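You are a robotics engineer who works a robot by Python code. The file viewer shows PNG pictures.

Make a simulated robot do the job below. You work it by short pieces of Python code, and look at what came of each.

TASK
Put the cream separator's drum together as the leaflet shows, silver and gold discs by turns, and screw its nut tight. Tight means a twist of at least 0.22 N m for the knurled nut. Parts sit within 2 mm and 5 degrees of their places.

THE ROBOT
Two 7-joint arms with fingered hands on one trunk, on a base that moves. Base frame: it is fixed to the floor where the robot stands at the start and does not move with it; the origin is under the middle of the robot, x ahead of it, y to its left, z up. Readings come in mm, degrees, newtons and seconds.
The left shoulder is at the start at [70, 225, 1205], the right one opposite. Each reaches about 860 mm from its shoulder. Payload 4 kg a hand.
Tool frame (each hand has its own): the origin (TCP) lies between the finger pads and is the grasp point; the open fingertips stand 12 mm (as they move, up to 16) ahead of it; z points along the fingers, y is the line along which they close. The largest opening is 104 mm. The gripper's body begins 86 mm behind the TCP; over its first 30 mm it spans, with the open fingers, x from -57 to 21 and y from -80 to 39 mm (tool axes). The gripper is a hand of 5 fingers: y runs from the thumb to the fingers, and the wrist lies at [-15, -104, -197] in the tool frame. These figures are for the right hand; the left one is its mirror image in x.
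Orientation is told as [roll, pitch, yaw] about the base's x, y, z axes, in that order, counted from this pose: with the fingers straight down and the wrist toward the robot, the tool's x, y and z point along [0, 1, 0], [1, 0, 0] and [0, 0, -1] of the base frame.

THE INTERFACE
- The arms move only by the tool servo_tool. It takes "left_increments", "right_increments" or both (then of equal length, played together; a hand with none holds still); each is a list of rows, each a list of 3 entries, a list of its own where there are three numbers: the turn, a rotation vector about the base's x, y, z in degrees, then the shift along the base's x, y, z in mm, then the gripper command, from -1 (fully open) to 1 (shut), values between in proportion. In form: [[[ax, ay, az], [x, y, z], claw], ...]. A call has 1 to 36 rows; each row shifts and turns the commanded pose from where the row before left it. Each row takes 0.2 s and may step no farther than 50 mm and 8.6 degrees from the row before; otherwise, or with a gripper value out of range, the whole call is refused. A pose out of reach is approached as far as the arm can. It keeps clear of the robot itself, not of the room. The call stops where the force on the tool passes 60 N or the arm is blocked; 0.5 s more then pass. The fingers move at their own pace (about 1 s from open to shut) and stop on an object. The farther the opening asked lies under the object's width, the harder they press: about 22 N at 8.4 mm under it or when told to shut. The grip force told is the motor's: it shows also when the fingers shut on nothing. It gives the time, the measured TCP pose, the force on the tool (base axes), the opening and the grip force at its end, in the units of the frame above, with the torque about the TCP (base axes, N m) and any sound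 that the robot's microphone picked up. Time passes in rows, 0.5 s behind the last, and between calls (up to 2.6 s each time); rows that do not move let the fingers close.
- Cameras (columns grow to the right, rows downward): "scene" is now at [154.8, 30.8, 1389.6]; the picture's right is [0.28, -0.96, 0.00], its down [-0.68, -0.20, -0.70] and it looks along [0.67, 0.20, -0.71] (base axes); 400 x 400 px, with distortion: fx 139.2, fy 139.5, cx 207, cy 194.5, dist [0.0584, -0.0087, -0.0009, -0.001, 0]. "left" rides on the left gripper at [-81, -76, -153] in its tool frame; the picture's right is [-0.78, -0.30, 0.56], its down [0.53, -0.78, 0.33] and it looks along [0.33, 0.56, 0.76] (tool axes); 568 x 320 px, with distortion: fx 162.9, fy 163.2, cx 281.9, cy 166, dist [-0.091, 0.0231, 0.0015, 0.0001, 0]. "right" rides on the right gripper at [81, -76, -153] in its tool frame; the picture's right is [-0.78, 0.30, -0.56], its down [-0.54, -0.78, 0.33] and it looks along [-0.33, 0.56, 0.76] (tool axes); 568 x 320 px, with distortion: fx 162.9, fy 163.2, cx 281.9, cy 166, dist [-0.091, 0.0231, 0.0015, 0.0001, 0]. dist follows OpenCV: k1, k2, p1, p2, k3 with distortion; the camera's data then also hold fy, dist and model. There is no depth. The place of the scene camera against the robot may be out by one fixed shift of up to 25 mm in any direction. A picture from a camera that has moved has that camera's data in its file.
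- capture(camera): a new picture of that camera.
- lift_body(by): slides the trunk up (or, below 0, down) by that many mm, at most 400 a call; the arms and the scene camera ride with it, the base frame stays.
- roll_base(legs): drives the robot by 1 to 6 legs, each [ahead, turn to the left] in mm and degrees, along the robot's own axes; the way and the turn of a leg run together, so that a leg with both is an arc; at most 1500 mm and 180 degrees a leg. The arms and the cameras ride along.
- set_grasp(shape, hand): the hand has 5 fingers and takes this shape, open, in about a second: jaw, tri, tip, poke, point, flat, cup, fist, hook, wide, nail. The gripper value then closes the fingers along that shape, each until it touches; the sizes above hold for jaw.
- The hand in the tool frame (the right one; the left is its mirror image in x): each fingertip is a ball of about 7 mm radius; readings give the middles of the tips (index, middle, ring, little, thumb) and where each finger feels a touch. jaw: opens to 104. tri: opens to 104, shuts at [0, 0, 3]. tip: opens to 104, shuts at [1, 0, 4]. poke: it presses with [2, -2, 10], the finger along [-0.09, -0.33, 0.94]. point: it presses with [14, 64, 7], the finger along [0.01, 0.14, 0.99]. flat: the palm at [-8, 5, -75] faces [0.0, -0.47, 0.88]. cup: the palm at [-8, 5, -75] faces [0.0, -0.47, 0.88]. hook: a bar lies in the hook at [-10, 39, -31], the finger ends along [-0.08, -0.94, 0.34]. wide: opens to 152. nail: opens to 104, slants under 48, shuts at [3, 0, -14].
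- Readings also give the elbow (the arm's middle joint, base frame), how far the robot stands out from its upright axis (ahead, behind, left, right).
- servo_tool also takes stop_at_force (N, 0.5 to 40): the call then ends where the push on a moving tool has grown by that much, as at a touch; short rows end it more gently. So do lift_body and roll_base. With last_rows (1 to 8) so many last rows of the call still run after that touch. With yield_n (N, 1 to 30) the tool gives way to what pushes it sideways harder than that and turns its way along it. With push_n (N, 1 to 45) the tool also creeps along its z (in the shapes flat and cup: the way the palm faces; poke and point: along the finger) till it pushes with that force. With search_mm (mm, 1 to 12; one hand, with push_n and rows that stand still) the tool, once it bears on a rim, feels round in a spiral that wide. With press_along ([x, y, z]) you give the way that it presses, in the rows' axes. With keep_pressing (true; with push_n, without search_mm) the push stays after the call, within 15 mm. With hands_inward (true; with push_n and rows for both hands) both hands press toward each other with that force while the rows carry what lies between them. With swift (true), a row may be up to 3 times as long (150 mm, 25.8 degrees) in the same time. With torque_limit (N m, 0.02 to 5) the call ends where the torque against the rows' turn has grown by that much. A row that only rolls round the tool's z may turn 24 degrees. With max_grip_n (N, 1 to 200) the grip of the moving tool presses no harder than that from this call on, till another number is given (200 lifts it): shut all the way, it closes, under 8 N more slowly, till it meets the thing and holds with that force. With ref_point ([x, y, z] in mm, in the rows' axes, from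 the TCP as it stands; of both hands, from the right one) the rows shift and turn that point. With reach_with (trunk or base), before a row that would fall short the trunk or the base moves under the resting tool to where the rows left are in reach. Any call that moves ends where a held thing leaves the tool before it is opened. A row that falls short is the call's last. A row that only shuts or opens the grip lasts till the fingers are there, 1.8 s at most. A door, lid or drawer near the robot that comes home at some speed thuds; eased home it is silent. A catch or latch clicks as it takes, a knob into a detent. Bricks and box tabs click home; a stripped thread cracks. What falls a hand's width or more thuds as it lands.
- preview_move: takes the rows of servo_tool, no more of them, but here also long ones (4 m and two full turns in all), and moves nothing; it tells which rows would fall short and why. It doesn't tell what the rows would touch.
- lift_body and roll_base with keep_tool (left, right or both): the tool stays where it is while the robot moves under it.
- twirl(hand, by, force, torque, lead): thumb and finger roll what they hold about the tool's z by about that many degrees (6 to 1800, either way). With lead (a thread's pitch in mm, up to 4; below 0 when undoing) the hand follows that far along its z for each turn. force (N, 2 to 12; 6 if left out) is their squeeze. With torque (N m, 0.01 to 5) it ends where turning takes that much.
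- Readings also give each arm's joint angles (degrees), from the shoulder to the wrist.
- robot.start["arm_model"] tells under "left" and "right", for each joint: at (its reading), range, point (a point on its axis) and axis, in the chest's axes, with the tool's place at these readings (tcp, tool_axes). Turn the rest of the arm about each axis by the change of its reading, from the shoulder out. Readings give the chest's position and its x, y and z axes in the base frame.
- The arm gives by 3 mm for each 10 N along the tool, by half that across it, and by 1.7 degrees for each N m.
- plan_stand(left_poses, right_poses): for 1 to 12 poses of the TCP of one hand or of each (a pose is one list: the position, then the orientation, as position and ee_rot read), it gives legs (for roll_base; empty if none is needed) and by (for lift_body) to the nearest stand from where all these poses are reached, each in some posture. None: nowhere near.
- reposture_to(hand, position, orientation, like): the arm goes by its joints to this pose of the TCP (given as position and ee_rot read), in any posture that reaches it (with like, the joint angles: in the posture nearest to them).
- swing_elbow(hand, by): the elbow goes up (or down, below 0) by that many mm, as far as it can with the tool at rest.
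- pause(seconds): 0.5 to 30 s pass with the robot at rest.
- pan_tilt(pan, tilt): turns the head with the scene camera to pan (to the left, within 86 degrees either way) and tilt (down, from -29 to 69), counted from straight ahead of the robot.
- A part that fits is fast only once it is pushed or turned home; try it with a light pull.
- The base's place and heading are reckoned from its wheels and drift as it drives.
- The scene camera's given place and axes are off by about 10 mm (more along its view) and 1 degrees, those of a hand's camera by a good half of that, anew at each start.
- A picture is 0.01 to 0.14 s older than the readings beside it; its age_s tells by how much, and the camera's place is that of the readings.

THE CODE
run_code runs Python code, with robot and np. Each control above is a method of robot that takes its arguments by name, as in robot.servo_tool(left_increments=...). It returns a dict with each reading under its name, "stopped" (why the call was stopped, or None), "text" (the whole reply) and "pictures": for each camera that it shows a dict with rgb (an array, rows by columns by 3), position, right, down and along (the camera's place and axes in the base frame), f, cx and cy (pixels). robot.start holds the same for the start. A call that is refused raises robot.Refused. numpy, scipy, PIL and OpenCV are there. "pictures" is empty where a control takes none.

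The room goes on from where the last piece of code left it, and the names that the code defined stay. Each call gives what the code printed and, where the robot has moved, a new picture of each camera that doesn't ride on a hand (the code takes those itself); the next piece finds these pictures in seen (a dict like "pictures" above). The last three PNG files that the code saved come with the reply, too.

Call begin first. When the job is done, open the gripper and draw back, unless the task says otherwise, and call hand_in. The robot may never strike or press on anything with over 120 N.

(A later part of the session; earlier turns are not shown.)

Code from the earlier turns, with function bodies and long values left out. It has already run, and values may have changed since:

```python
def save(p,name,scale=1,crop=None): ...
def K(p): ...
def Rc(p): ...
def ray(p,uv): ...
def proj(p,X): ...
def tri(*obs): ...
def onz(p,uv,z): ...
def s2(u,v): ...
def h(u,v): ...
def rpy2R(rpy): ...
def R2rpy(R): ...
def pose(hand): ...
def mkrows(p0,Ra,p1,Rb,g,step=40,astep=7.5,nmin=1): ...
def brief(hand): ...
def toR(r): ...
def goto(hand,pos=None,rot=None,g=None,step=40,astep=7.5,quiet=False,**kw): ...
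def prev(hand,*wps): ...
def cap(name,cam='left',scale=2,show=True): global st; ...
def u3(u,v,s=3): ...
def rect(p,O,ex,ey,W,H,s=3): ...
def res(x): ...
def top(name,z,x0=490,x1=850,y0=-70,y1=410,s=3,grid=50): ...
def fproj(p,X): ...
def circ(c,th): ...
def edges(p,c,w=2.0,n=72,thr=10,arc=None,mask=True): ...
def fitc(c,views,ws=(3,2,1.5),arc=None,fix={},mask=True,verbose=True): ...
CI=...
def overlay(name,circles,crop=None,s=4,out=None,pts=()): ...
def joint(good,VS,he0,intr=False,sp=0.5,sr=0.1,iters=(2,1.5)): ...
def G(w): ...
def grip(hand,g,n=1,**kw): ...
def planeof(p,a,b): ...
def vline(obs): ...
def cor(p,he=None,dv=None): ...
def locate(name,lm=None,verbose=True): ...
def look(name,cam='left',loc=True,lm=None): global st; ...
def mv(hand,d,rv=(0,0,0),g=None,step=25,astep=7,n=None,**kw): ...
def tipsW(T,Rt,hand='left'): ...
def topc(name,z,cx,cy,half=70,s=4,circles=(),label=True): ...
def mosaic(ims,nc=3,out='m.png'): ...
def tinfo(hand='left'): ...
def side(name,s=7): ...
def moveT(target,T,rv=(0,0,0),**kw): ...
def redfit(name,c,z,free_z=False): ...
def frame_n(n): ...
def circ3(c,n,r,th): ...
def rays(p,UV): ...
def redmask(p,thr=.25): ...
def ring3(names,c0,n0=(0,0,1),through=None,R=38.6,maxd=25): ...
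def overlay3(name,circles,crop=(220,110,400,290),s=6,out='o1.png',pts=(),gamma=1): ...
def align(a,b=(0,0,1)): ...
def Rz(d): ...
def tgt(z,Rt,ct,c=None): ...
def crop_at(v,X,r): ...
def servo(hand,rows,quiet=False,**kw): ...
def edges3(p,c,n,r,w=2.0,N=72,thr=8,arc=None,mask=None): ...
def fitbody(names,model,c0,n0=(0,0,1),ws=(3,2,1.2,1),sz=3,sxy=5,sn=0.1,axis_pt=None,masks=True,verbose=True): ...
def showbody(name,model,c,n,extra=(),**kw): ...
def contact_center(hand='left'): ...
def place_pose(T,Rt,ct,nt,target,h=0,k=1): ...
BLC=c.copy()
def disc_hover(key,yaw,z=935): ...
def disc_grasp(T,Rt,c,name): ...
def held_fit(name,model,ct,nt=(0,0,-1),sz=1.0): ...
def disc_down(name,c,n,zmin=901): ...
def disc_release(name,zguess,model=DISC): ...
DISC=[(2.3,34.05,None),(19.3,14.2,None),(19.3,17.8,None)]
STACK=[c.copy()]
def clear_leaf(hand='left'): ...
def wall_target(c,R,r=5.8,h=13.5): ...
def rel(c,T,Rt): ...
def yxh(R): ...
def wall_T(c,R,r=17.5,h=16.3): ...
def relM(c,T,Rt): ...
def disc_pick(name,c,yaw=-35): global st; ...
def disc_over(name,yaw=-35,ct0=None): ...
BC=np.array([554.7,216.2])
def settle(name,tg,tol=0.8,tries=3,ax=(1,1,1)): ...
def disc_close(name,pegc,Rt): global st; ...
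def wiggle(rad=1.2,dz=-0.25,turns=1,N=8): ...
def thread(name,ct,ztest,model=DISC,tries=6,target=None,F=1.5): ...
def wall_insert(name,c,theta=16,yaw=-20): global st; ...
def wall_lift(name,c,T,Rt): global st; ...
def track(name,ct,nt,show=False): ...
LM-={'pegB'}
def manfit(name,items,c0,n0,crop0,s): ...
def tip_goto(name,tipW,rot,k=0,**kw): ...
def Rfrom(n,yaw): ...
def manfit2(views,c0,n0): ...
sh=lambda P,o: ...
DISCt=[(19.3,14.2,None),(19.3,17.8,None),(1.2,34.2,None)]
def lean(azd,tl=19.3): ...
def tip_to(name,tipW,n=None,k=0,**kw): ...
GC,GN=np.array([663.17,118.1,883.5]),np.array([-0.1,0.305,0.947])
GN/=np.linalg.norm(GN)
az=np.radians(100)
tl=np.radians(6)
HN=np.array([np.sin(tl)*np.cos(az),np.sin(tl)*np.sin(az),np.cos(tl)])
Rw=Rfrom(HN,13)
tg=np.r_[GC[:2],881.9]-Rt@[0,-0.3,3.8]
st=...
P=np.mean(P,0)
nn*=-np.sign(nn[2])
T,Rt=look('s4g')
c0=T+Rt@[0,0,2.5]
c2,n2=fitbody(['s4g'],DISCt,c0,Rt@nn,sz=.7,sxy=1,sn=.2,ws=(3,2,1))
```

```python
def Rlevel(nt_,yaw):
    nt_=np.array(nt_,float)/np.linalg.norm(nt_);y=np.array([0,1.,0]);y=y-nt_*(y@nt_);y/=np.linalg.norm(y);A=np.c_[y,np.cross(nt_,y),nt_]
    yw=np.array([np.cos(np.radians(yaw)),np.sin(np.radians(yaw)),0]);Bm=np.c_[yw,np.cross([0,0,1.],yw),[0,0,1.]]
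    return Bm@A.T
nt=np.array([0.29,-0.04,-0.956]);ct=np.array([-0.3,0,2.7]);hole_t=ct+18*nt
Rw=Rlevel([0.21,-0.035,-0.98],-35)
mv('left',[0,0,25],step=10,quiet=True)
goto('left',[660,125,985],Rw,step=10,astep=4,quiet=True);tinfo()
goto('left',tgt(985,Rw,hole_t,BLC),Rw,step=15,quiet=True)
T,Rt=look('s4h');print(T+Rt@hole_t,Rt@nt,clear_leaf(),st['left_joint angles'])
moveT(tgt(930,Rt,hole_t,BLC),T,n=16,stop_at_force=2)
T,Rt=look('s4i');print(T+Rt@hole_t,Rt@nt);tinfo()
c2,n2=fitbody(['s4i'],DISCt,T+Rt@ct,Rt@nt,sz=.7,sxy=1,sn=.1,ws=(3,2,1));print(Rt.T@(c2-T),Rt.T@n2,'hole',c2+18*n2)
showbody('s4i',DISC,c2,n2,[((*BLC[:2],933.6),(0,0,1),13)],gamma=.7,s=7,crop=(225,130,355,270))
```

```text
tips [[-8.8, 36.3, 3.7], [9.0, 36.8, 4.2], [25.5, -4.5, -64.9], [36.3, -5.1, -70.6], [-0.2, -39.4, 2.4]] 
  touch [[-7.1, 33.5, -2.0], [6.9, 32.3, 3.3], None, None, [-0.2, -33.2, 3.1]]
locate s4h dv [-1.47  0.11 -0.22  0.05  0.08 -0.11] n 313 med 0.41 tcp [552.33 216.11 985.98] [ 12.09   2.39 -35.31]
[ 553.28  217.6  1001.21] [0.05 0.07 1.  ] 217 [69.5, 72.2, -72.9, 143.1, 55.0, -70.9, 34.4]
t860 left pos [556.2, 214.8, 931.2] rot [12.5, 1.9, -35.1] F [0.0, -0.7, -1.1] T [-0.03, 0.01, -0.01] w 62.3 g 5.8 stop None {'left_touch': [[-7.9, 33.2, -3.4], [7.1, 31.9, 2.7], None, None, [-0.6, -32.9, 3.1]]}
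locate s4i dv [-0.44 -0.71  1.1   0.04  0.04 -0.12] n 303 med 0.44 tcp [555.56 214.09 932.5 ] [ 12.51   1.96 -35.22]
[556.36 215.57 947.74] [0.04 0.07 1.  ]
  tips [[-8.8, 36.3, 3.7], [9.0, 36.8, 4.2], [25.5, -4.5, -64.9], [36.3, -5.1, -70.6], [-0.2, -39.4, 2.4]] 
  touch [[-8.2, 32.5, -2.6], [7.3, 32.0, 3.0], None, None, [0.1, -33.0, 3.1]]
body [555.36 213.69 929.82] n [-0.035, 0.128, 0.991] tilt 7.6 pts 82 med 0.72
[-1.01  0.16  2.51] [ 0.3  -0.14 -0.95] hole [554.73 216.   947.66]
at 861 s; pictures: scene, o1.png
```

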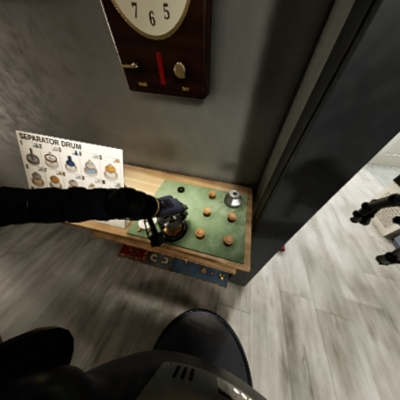

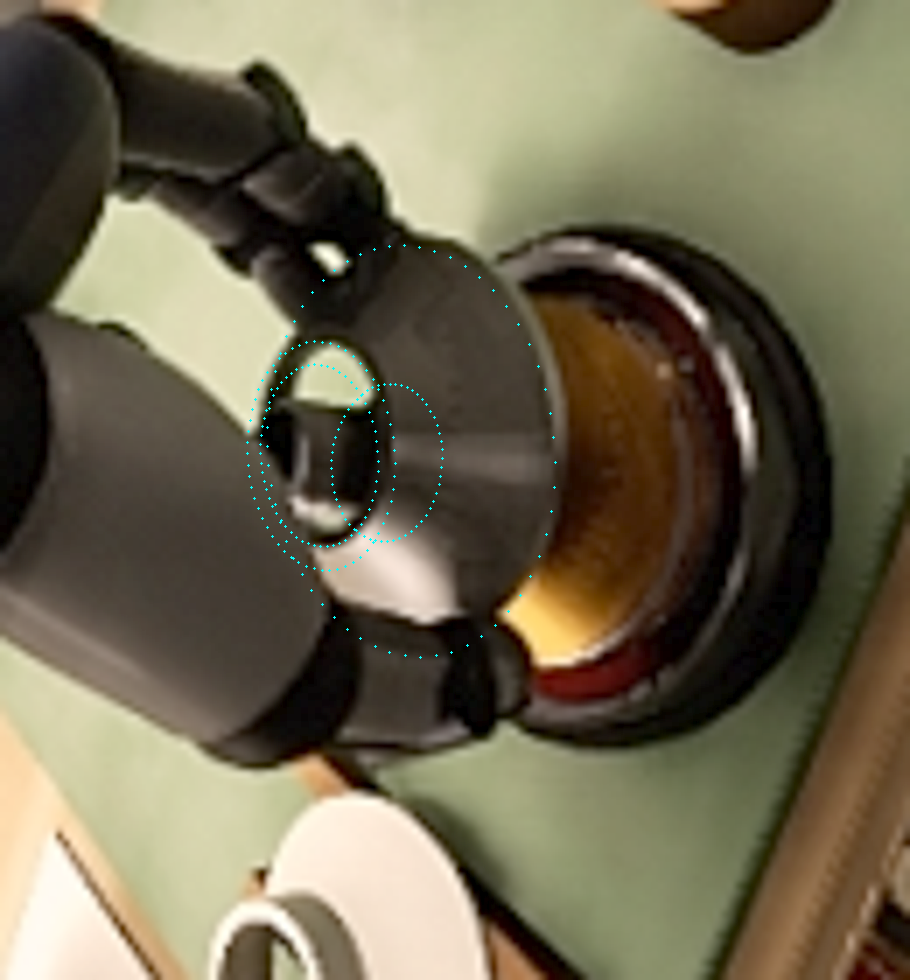

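```python
hole_t=np.array([5.0,0.2,-14.4])
ok=thread('s4j',hole_t,913);print(ok);brief('left')
T,Rt=look('s4k');print(T+Rt@hole_t);tinfo();overlay3('s4k',[],gamma=.7,s=7,crop=(225,130,355,270))
```

```text
locate s4j dv [-0.42 -0.69  0.96  0.02  0.03 -0.12] n 311 med 0.44 tcp [555.58 214.21 932.46] [ 12.5    1.94 -35.22]
   off [ 2.48 -1.06]
t866 left pos [553.1, 214.6, 916.0] rot [12.5, 1.9, -35.1] F [-0.6, -0.2, 0.5] T [-0.02, 0.01, -0.03] w 55.8 g 0.1 stop stopped in row 16 (left hand): the held thing left the tool; the commanded pose is now the measured one {'left_touch': [None, None, [24.3, -1.7, -38.1], None, None]}
locate s4j dv [-0.9   0.69  0.52  0.05  0.11 -0.05] n 306 med 0.44 tcp [552.2  215.49 916.82] [ 12.47   2.02 -35.15]
   off [-0.88  0.22]
t868 left pos [554.1, 213.9, 915.8] rot [12.4, 1.9, -35.1] F [-0.4, 0.2, -0.4] T [-0.03, 0.05, 0.0] w 56.3 g 0.1 stop stopped in row 4 (left hand): the force on the tool changed by as much as was asked; the commanded pose now lies on the row's line, as far along as the tool got {'left_touch': [None, None, [18.9, -1.6, -35.8], None, None]}
locate s4j dv [-1.09  0.92  1.51 -0.04 -0.03 -0.08] n 307 med 0.41 tcp [553.01 214.92 917.31] [ 12.49   1.85 -35.18]
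   off [-0.11 -0.34]
t872 left pos [553.8, 214.3, 912.7] rot [12.4, 1.9, -35.1] F [0.1, 0.2, -0.8] T [-0.04, 0.04, -0.04] w 56.3 g 0.0 stop stopped in row 6 (left hand): the force on the tool changed by as much as was asked; the commanded pose now lies on the row's line, as far along as the tool got {'left_touch': [None, None, [19.0, -1.6, -39.1], None, None]}
locate s4j dv [-0.87  0.39  1.63 -0.05 -0.02 -0.07] n 304 med 0.42 tcp [553.03 214.89 914.53] [ 12.38   1.85 -35.17]
   off [-0.07 -0.34]
t875 left pos [553.3, 215.6, 910.0] rot [12.4, 1.9, -35.1] F [0.8, 1.4, 0.9] T [-0.05, 0.04, 0.01] w 56.9 g 0.0 stop stopped in row 4 (left hand): the force on the tool changed by as much as was asked; the commanded pose now lies on the row's line, as far along as the tool got {'left_touch': [[-8.8, 30.7, 9.2], None, [19.3, -2.3, -39.4], None, [0.1, -30.6, 6.5]]}
locate s4j dv [-1.42 -0.16 -0.5   0.04  0.03 -0.24] n 310 med 0.41 tcp [551.98 214.94 909.6 ] [ 12.42   1.94 -35.34]
   off [-1.11 -0.32]
True
t875 left pos [553.4, 215.1, 910.1] rot [12.4, 1.9, -35.1] F [-0.12, 1.21, 1.36] T [-0.02, 0.03, 0.01] w 55.9 g 0.1 stop None {'left_touch': [[-8.2, 31.2, 7.0], None, [20.4, -1.7, -38.9], None, [0.3, -31.0, 7.6]]}
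locate s4k dv [-1.43 -0.27 -0.56  0.04  0.03 -0.23] n 310 med 0.43 tcp [551.47 214.23 910.64] [ 12.42   1.95 -35.33]
[553.09 215.28 925.76]
  tips [[-7.6, 35.0, 4.6], [7.9, 34.9, 3.4], [25.0, -6.5, -55.1], [36.7, -9.9, -62.3], [0.2, -36.6, 2.9]] 
  touch [[-8.9, 30.8, 5.4], None, [19.6, -1.7, -40.2], None, [0.4, -30.5, 6.2]]
at 876 s; pictures: scene, o1.png
```

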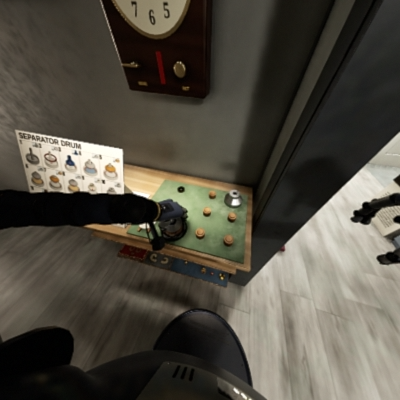

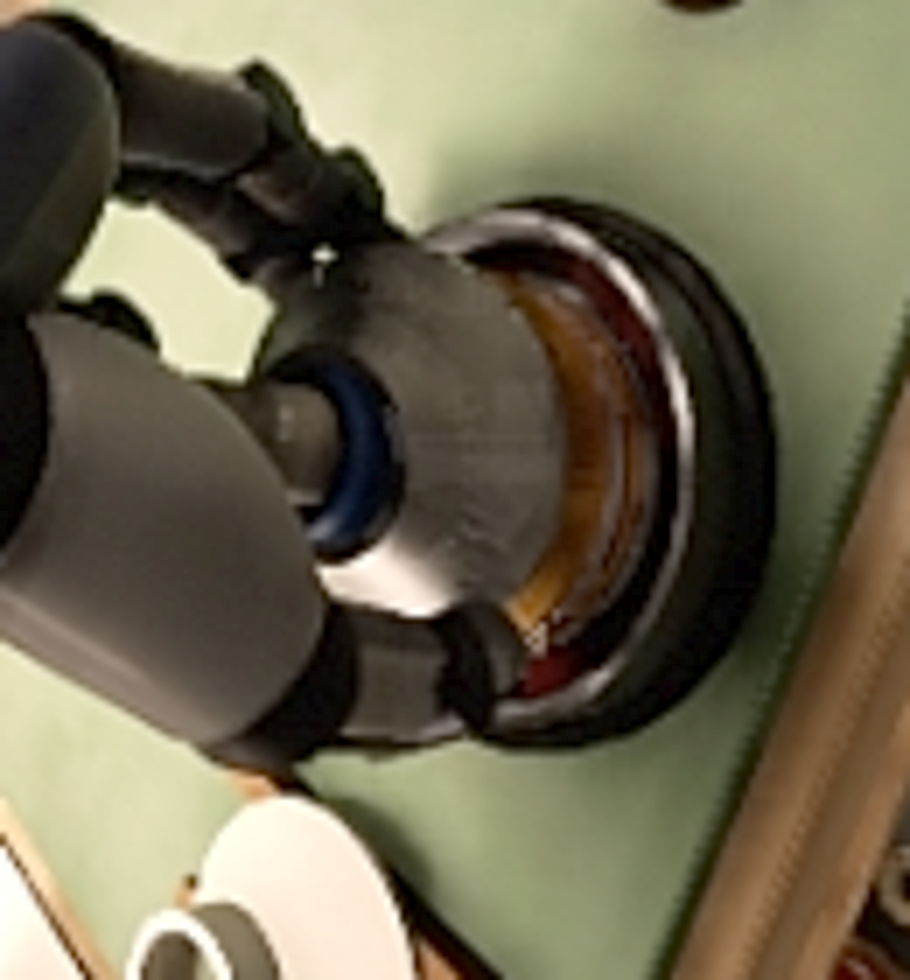

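```python
mv('left',[1,1.3,3],n=2,quiet=True)
c,n=disc_release('s4l',903)
```

```text
locate s4la dv [-0.9  -0.94  0.02  0.05  0.04 -0.07] n 340 med 0.41 tcp [554.3  216.46 985.92] [ 12.51   1.96 -35.17]
locate s4lb dv [ 0.72  0.31 -0.75  0.08  0.07 -0.  ] n 343 med 0.4 tcp [600.72 268.31 999.75] [  0.06 -27.61 -20.03]
locate s4lc dv [ 0.09 -0.89 -0.02  0.    0.07 -0.11] n 351 med 0.41 tcp [640.09 275.01 998.58] [ -0.11  -0.14 -10.31]
body [555.31 216.48 901.57] n [-0.026, 0.003, 1.0] tilt 1.5 pts 401 med 0.65
at 884 s; pictures: scene, m.png
```

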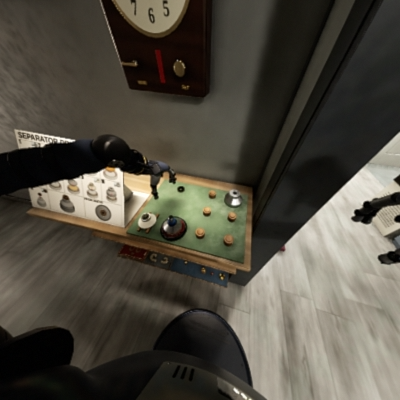

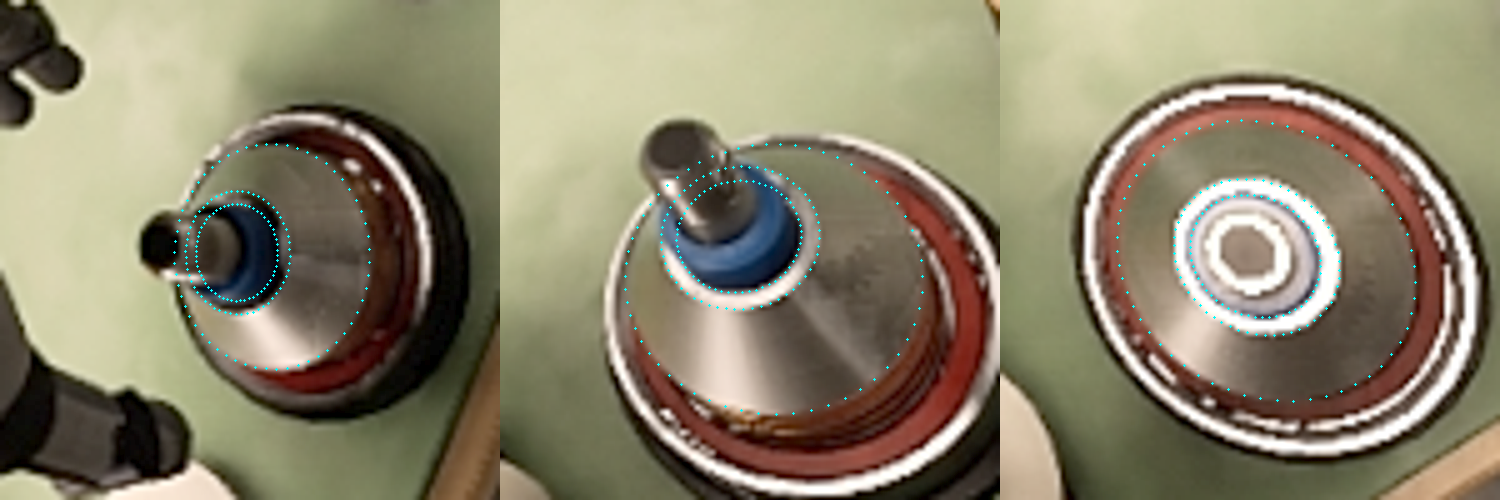

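```python
STACK.append(c)
LM.discard('whiterim');LM.add('pegB')
print({k:v for k,v in CI.items() if 'white' in k or 'hood' in k or 'nut' in k})
WC=np.array([553.3,329.3,883.3])
goto('left',[610,325,985],[0,0,10],quiet=True,step=15,astep=5);print(clear_leaf(),st['left_elbow'],st['left_joint angles']);look('wa')
V=['s4la','s4lb','s4lc','wa']
WH=[(2.3,34.2,None),(28.7,17,None),(28.7,14.5,None)]
mosaic([showbody(v,WH,WC,np.array([0,0,1.]),crop=crop_at(v,(*WC[:2],897),45),s=6,out=None,gamma=1) for v in V],2)
```

```text
{'hoodtop': array([767.78,  14.14, 930.48,  23.59]), 'hoodhole': array([767.8 ,  14.06, 930.4 ,   9.3 ]), 'hoodsh': array([769.65,  15.72, 898.24,  41.21]), 'nuthole': array([763.56, 277.76, 885.94,   6.4 ]), 'nut': array([765.08, 279.32, 882.58,  19.71]), 'whiterim': array([553.32, 329.27, 885.61,  34.17])}
97 [287.2, 546.0, 1182.4] [69.4, 80.6, -72.0, 131.6, 52.4, -73.0, 65.7]
locate wa dv [-1.28 -0.73 -0.59  0.09  0.08 -0.08] n 241 med 0.42 tcp [607.22 323.97 985.21] [ 0.1  -0.14 10.22]
at 886 s; pictures: scene, m.png
```

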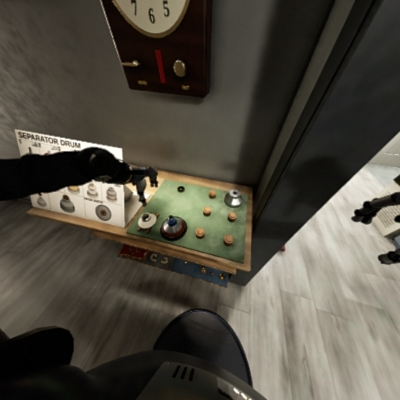

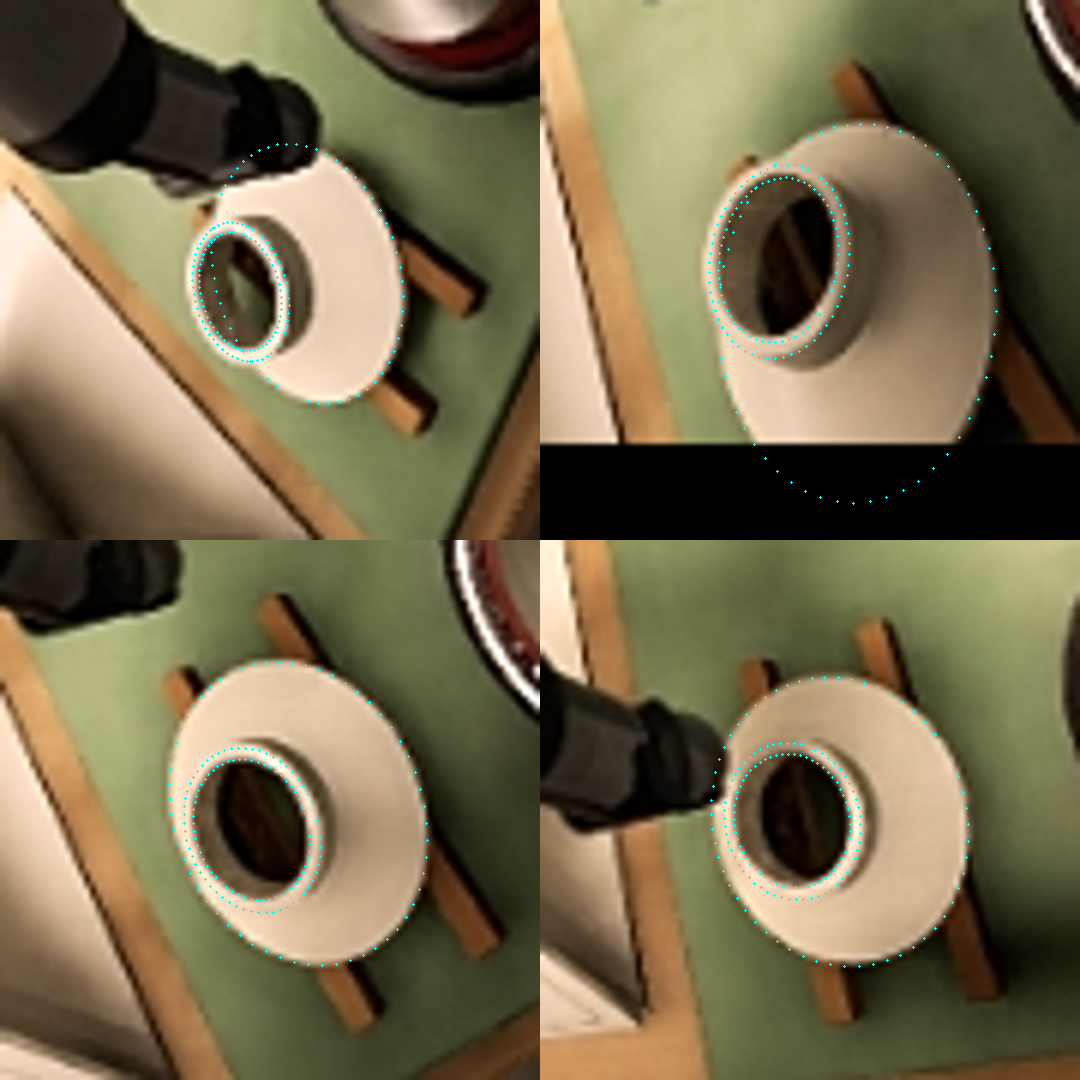

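```python
st=robot.lift_body(by=100);brief('left');print(clear_leaf(),st['left_elbow'],st['left_joint angles'],st['right_position'])
```

```text
(c, views, ws=(3, 2, 1.5), arc=None, fix={}, mask=True, verbose=True)
t888 left pos [609.7, 324.3, 1085.6] rot [0.0, -0.2, 10.3] F [0.3, 0.2, 0.2] T [-0.02, 0.03, 0.0] w 79.2 g 0.0 stop None {}
132 [291.8, 550.3, 1281.8] [70.7, 80.5, -73.6, 131.4, 52.4, -72.8, 65.7] [531.3, -251.6, 1220.2]
at 888 s; pictures: scene
```

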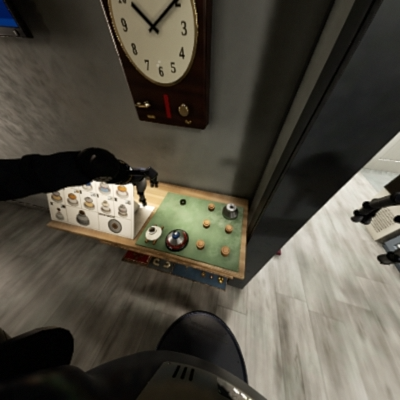

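```python
o=fitc([553.3,329.3,912,17],V,ws=(2,1.2,1));i_=fitc([553.3,329.3,912,14.5],V,ws=(1.5,1.2,1));r_=fitc([553.3,329.3,885.6,34.2],V,ws=(2,1.2,1),arc=None)
grip('left',G(52))
goto('left',[600,322,1000],[0,-0.5,5],quiet=True,step=15,astep=5);print(clear_leaf(),st['left_elbow'],st['left_joint angles'])
goto('left',[553.3,329.3,965],[0,-0.5,5],quiet=True,step=12,astep=5);print(clear_leaf(),st['left_elbow'],st['left_joint angles'])
T,Rt=look('wb')
showbody('wb',WH,WC,np.array([0,0,1.]),crop=(160,100,420,320),s=4)
```

```text
[553.67 328.84 913.39  14.4 ] n 238 med 0.12
[553.66 328.83 913.41  14.4 ] n 238 med 0.12
[553.73 329.2  885.53  34.21] n 204 med 0.12
107 [283.0, 547.7, 1268.6] [59.6, 80.8, -79.7, 129.7, 38.2, -59.8, 68.1]
116 [257.2, 551.3, 1274.1] [52.2, 85.5, -83.7, 133.7, 26.3, -54.3, 76.3]
locate wb dv [ 0.72 -0.98  0.72  0.03  0.06 -0.11] n 261 med 0.39 tcp [556.32 326.72 965.32] [-0.17 -0.55  4.79]
at 893 s; pictures: scene, o1.png
```

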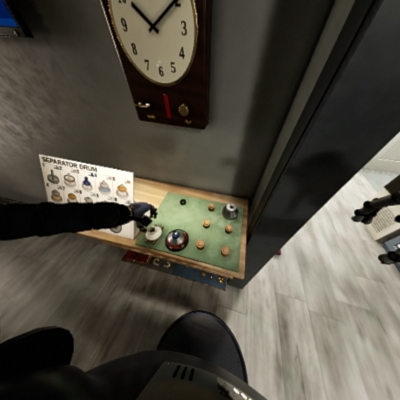

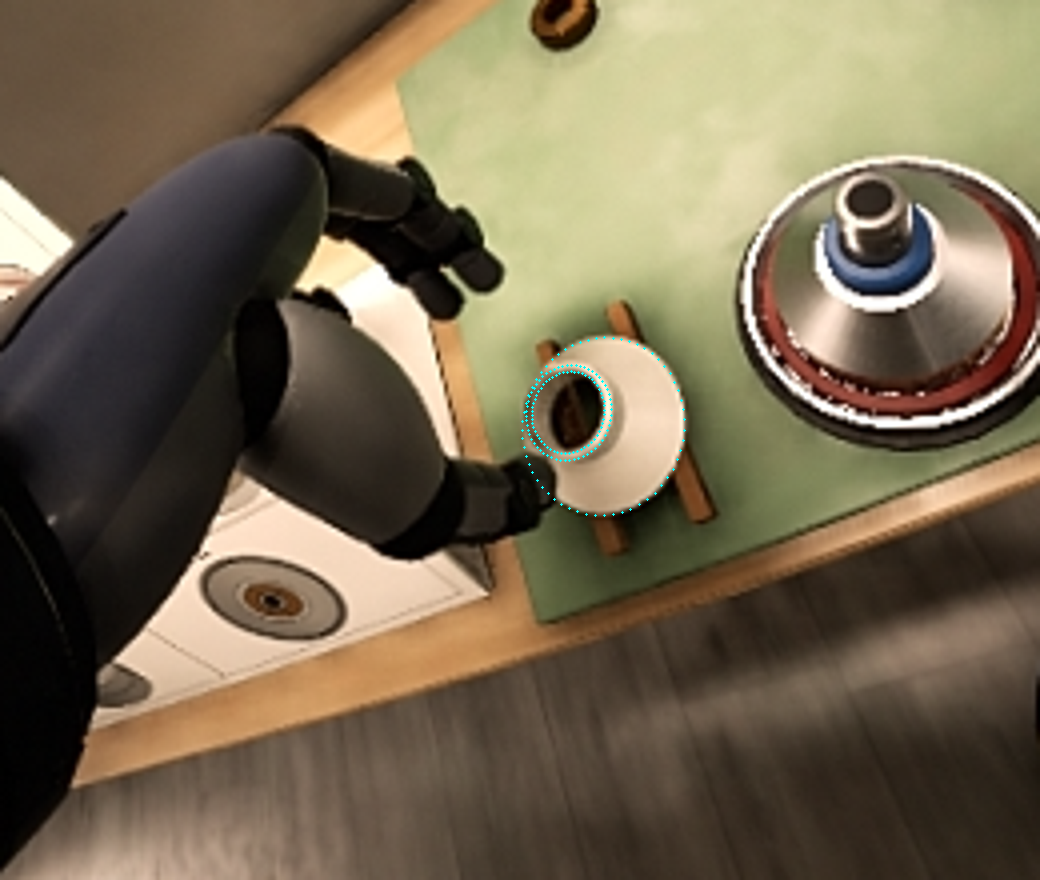

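```python
WC=np.array([553.7,329.0,883.3]);WH=[(2.3,34.2,None),(30.1,17.4,None),(30.1,14.4,None)]
moveT([WC[0],WC[1],925],T,n=8,stop_at_force=2,quiet=True)
T,Rt=look('wc');tg=np.r_[WC[:2],909.6]-Rt@[0,0.3,3.6]
moveT(tg,T,n=8,stop_at_force=1.5,quiet=True)
T,Rt=settle('wd',tg,tol=1.0);print(Rt.T@(WC-T),clear_leaf());brief('left')
grip('left',G(42),max_grip_n=8);grip('left',G(22),max_grip_n=8);brief('left');tinfo()
T,Rt=look('we');c,n=fitbody(['we'],WH,WC,sz=.7,sxy=2,sn=.05);print(Rt.T@(c-T),Rt.T@n)
showbody('we',WH,c,n,s=7,crop=(225,130,355,270))
```

```text
locate wc dv [-0.41 -0.9   1.23  0.03 -0.04 -0.02] n 228 med 0.39 tcp [551.89 329.7  927.23] [-0.28 -0.64  4.88]
locate wd dv [-0.04 -1.54 -0.78  0.15 -0.02 -0.14] n 227 med 0.44 tcp [554.86 329.16 909.42] [-0.06 -0.63  4.76]
locate wd dv [-0.38 -0.02  1.4   0.13 -0.06 -0.13] n 228 med 0.44 tcp [553.32 331.78 914.6 ] [-0.07 -0.67  4.77]
locate wd dv [-0.61 -0.37  0.99  0.09  0.01 -0.13] n 229 med 0.42 tcp [551.39 326.63 913.49] [-0.11 -0.6   4.77]
locate wd dv [ 0.21 -0.44  0.16  0.14 -0.04 -0.06] n 232 med 0.41 tcp [553.11 330.36 911.86] [-0.06 -0.65  4.84]
[-1.38  0.15 28.57] 96
t903 left pos [552.9, 330.8, 911.7] rot [-0.2, -0.6, 4.9] F [-0.08, 0.2, -0.15] T [0.02, 0.01, -0.01] w 50.6 g 0.1 stop None {}
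t906 left pos [553.0, 330.7, 911.9] rot [-0.2, -0.6, 4.9] F [0.11, 0.02, -0.09] T [-0.01, -0.01, 0.02] w 32.2 g 8.8 stop None {'left_touch': [[-7.5, 15.5, 3.7], [5.7, 16.0, 4.5], None, None, [-0.2, -17.8, 2.3]]}
  tips [[-8.7, 21.6, 3.7], [8.2, 21.4, 3.6], [25.3, -6.6, -54.3], [36.3, -7.7, -62.2], [-0.4, -25.6, 3.3]] 
  touch [[-7.5, 15.5, 3.7], [5.7, 16.0, 4.5], None, None, [-0.2, -17.8, 2.3]]
locate we dv [ 0.08 -0.56  0.22  0.14 -0.03 -0.06] n 231 med 0.41 tcp [552.98 330.24 911.92] [-0.06 -0.64  4.84]
body [555.99 328.31 884.01] n [0.011, -0.002, 1.0] tilt 0.6 pts 137 med 0.34
[-2.15  2.53 27.95] [-0.    0.02 -1.  ]
at 906 s; pictures: scene, o1.png
```

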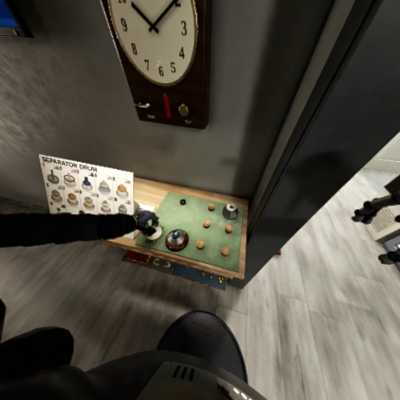

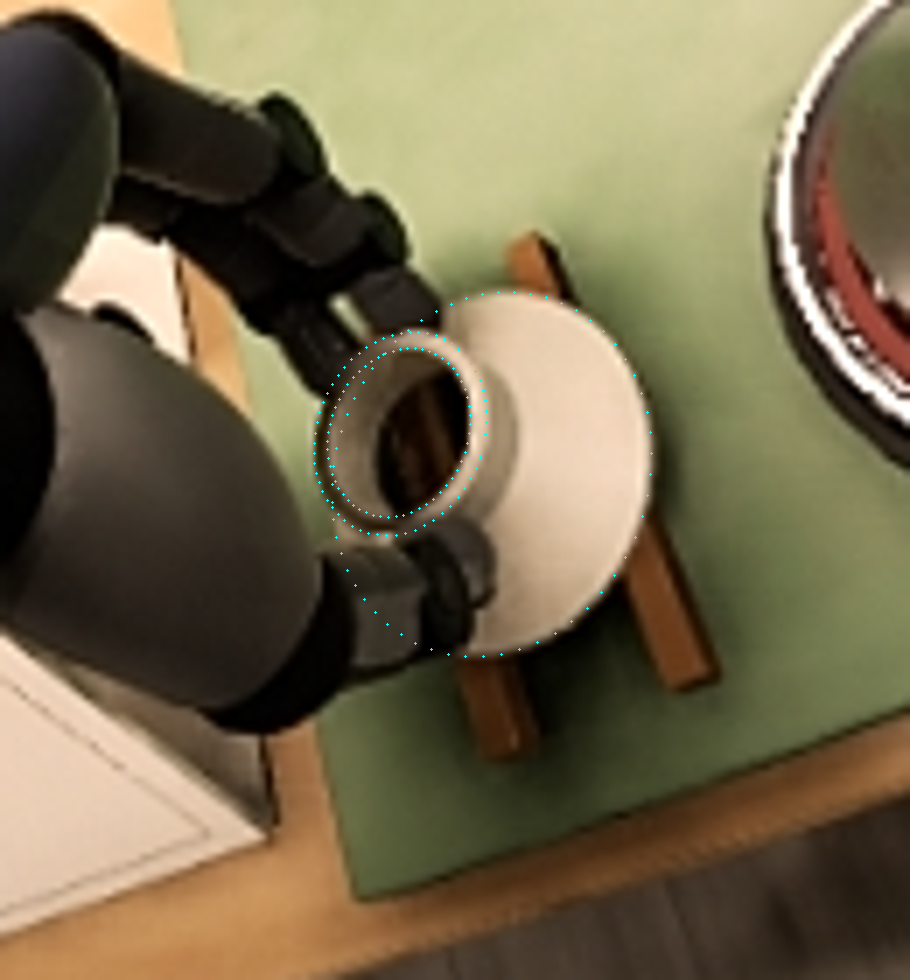

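```python
mv('left',[0,0,15],n=6);tinfo()
mv('left',[0,0,1005-pose('left')[0][2]],step=12,quiet=True)
goto('left',[BC[0],BC[1],1005],[0,-0.5,-20],step=15,astep=5,quiet=True);print(st['left_joint angles'])
P=[]
for k in range(4):
    st=robot.pause(seconds=.5);P.append(contact_center()[0])
print(np.mean(P,0),contact_center()[1])
T,Rt=look('wf');c,n=held_fit('wf',WH,np.array([-1,0.5,28.8]))
showbody('wf',WH,c,n,s=7,crop=(225,130,355,270))
```

```text
t908 left pos [555.4, 329.6, 927.6] rot [-0.2, -0.6, 4.9] F [0.5, -0.2, -0.1] T [-0.03, 0.0, -0.02] w 28.5 g 7.5 stop None {'left_touch': [[-8.0, 17.1, 4.3], [6.2, 17.2, 3.3], None, None, [-0.9, -16.9, 2.6]]}
  tips [[-8.8, 22.2, 4.4], [9.5, 21.6, 3.4], [24.8, -5.6, -64.8], [36.8, -5.7, -70.0], [-0.6, -23.4, 3.0]] 
  touch [[-8.0, 17.1, 4.3], [6.2, 17.2, 3.3], None, None, [-0.9, -16.9, 2.6]]
[55.8, 73.8, -78.3, 138.6, 37.6, -58.9, 55.6]
[-1.62  0.65  3.68] 17.73119647469236
locate wf dv [-0.38 -0.83  0.95 -0.08  0.03 -0.11] n 336 med 0.4 tcp [ 553.52  215.27 1005.05] [  0.02  -0.3  -19.71]
body [553.65 214.16 976.98] n [0.018, 0.028, 0.999] tilt 1.9 pts 135 med 0.42
   tool [-1.01  0.35 28.08] [ 0.03  0.01 -1.  ]
at 914 s; pictures: scene, o1.png
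```

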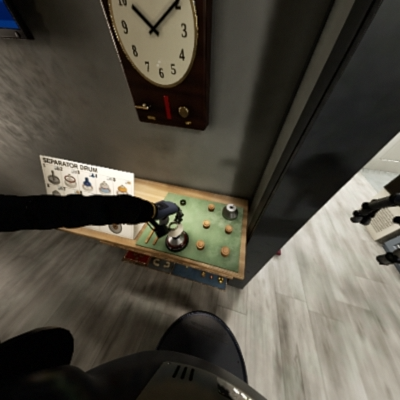

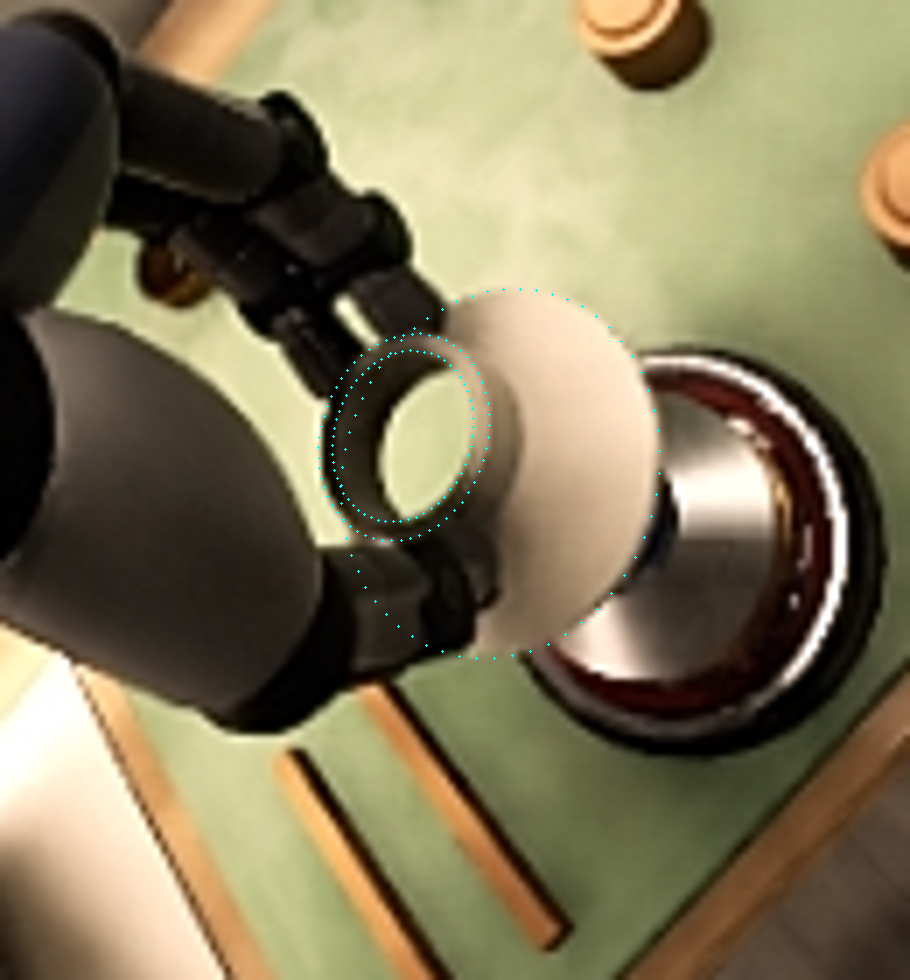

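```python
hole_t=np.array([-0.9,0.5,10.3])
moveT(tgt(965,Rt,hole_t,BLC),T,n=12,stop_at_force=2,quiet=True)
T,Rt=look('wg');moveT(tgt(949,Rt,hole_t,BLC),T,n=8,stop_at_force=2)
T,Rt=settle('wh',tgt(948,Rt,hole_t,BLC),tol=0.8,ax=(1,1,0))
z=T[2];mv('left',[0,0,933-z],n=int(z-933),stop_at_force=2);tinfo()
T,Rt=look('wi');print(T+Rt@hole_t)
c,n=held_fit('wi',WH,np.array([-1,0.4,28.2]));showbody('wi',WH,c,n,s=7,crop=(225,130,355,270))
```

```text
locate wg dv [-0.1  -0.99  0.71  0.02  0.08 -0.12] n 331 med 0.43 tcp [555.8  216.81 966.71] [  0.09  -0.22 -19.72]
t919 left pos [553.4, 218.7, 947.8] rot [0.0, -0.3, -19.6] F [0.2, -0.2, 0.1] T [0.02, -0.02, -0.04] w 30.4 g 7.8 stop None {'left_touch': [[-7.9, 16.9, 4.4], [6.0, 17.4, 3.8], None, None, [-0.7, -16.9, 3.8]]}
locate wh dv [-0.18  0.23  0.39  0.1   0.06 -0.08] n 336 med 0.41 tcp [553.42 219.13 948.29] [  0.17  -0.21 -19.68]
locate wh dv [-0.76 -0.88  0.16  0.03  0.12 -0.08] n 337 med 0.42 tcp [554.24 216.72 948.06] [  0.08  -0.17 -19.68]
t925 left pos [554.9, 218.8, 932.8] rot [0.1, -0.3, -19.6] F [-0.2, 0.2, 0.6] T [-0.01, 0.02, 0.02] w 30.3 g 7.4 stop None {'left_touch': [[-7.6, 17.3, 4.0], [5.8, 16.8, 3.9], None, None, [-1.6, -17.2, 2.9]]}
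  tips [[-9.3, 21.7, 2.8], [9.3, 21.4, 4.2], [24.9, -3.9, -66.0], [36.8, -5.7, -70.0], [-0.6, -23.1, 2.6]] 
  touch [[-7.6, 17.3, 4.0], [5.8, 16.8, 3.9], None, None, [-1.6, -17.2, 2.9]]
locate wi dv [-0.02 -0.18  1.43 -0.   -0.   -0.  ] n 332 med 0.4 tcp [554.78 218.62 934.23] [  0.1   -0.31 -19.6 ]
[555.   217.6  923.94]
body [554.63 215.92 906.75] n [0.003, -0.006, 1.0] tilt 0.4 pts 129 med 0.38
   tool [-2.64  0.62 27.49] [-0.    0.01 -1.  ]
at 926 s; pictures: scene, o1.png
```

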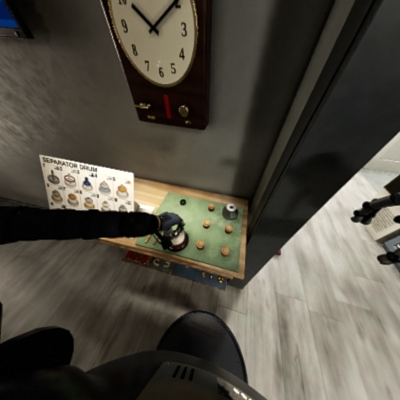

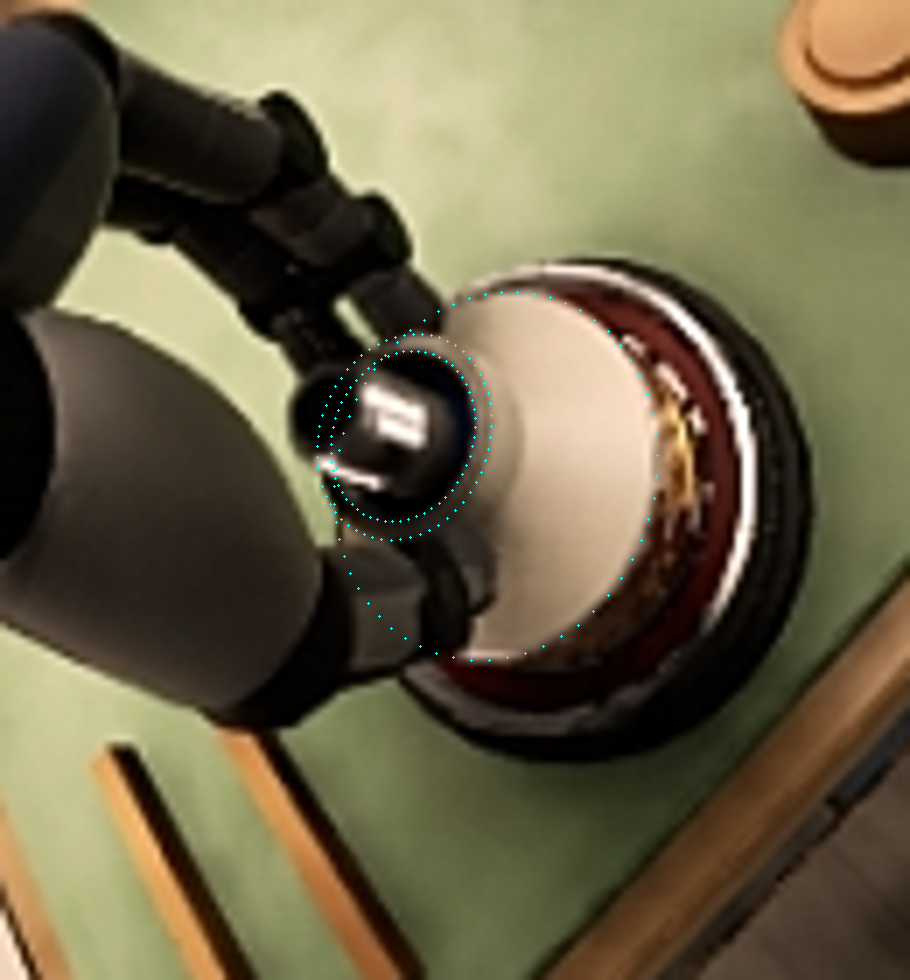

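```python
mv('left',[0,-1,-4],n=5,stop_at_force=2)
T,Rt=look('wj')
grip('left',G(56));robot.pause(seconds=.7)
mv('left',[0,0,1000-pose('left')[0][2]],step=12,max_grip_n=200,quiet=True)
look('wka')
goto('left',[600,270,1005],[0,-28,-20],quiet=True);look('wkb')
goto('left',[640,275,1005],[0,0,-10],quiet=True);look('wkc')
V=['wk'+k for k in 'abc']
c,n=fitbody(V,WH,(*BLC[:2],905.5),sz=4)
mosaic([showbody(v,WH,c,n,crop=crop_at(v,(*BC,910),50),s=5,out=None,gamma=.8) for v in V],3)
```

```text
t927 left pos [554.4, 218.7, 932.7] rot [0.1, -0.3, -19.6] F [-0.1, 0.4, 2.1] T [0.0, -0.03, -0.01] w 29.7 g 8.2 stop stopped in row 3 (left hand): the force on the tool changed by as much as was asked; the commanded pose now lies on the row's line, as far along as the tool got {'left_touch': [[-7.1, 18.2, 3.9], [6.4, 17.2, 4.4], None, None, [-2.5, -17.3, 2.6]]}
locate wj dv [-1.14 -0.99  0.35  0.    0.07 -0.09] n 335 med 0.42 tcp [553.06 218.11 934.45] [  0.08  -0.24 -19.69]
locate wka dv [ 0.31 -0.93  0.04  0.04  0.13 -0.14] n 349 med 0.42 tcp [554.61 217.47 998.24] [  0.09  -0.16 -19.74]
locate wkb dv [ 0.21 -1.    0.58  0.06  0.11 -0.1 ] n 360 med 0.41 tcp [ 600.51  268.6  1005.18] [  0.01 -27.98 -20.11]
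locate wkc dv [ 0.19  0.9  -0.74 -0.04  0.09 -0.08] n 353 med 0.41 tcp [ 640.39  275.1  1004.16] [  0.04  -0.02 -10.38]
body [555.58 215.66 905.23] n [-0.006, 0.004, 1.0] tilt 0.4 pts 399 med 0.40
at 935 s; pictures: scene, m.png
```

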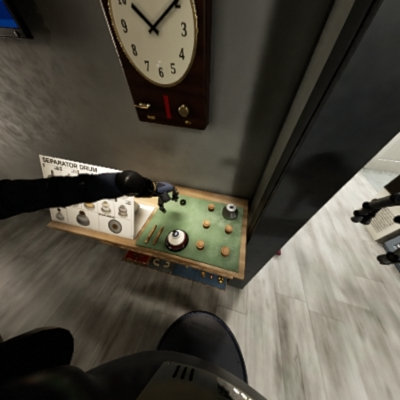

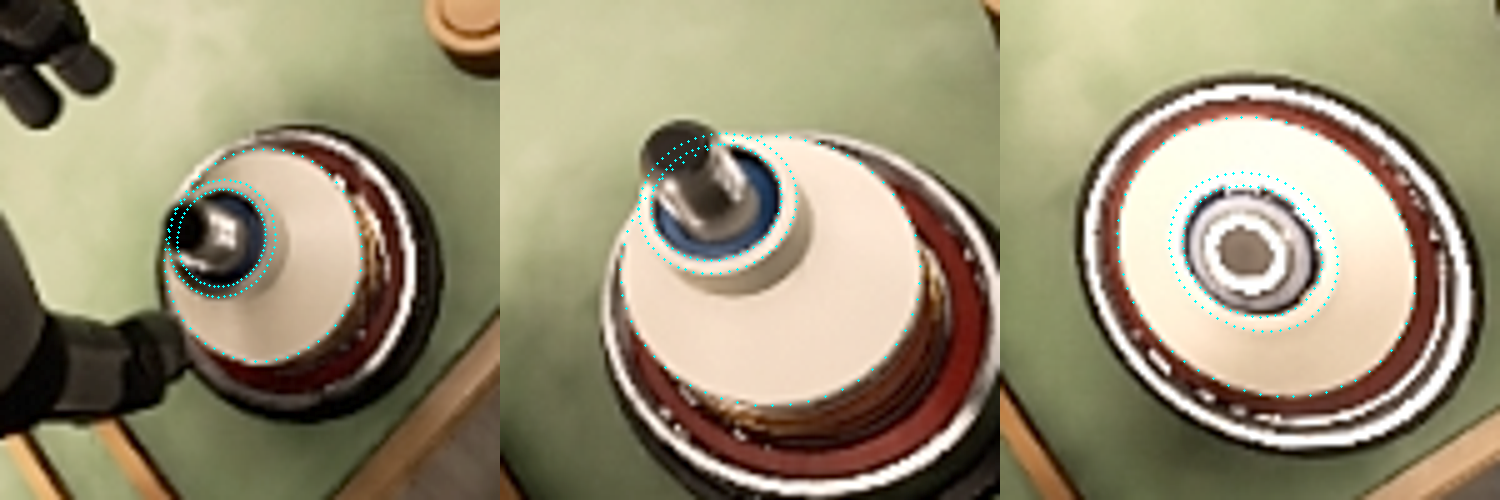

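```python
STACK.append(c)
LM.discard('hoodtop')
grip('left',G(66))
goto('left',[740,120,1005],[0,-0.5,-42],quiet=True,step=20,astep=6);look('ha')
goto('left',[767.8,14.1,985],[0,-0.5,-42],quiet=True,step=15,astep=6);T,Rt=look('hb');print(clear_leaf(),st['left_elbow'],st['left_joint angles'])
V=['ha','hb']
ht=fitc(CI['hoodtop'],V,ws=(2,1.2,1));hh=fitc(CI['hoodhole'],V,ws=(2,1.2,1))
HC=np.array([767.8,14.1,872.2]);HD=[(58.3,23.6,None),(58.3,9.3,None),(25.5,41.4,80),(0,41.4,60)]
mosaic([showbody(v,HD,HC,np.array([0,0,1.]),crop=crop_at(v,(*HC[:2],900),55),s=6,out=None,gamma=.8) for v in V],2)
```

```text
locate ha dv [ 1.25  0.2   0.86 -0.05 -0.04  0.04] n 243 med 0.44 tcp [ 740.85  121.1  1006.56] [ -0.31  -0.46 -41.56]
locate hb dv [-0.17  0.15  0.58 -0.03  0.06  0.08] n 143 med 0.45 tcp [768.03  13.55 985.28] [  0.04  -0.68 -42.02]
178 [511.4, 342.7, 1199.7] [70.4, 24.3, -82.2, 81.7, 61.0, -50.8, 18.7]
[769.09  13.39 930.17  23.53] n 143 med 0.11
[769.26  13.47 929.88   9.25] n 144 med 0.11
at 941 s; pictures: scene, m.png
```

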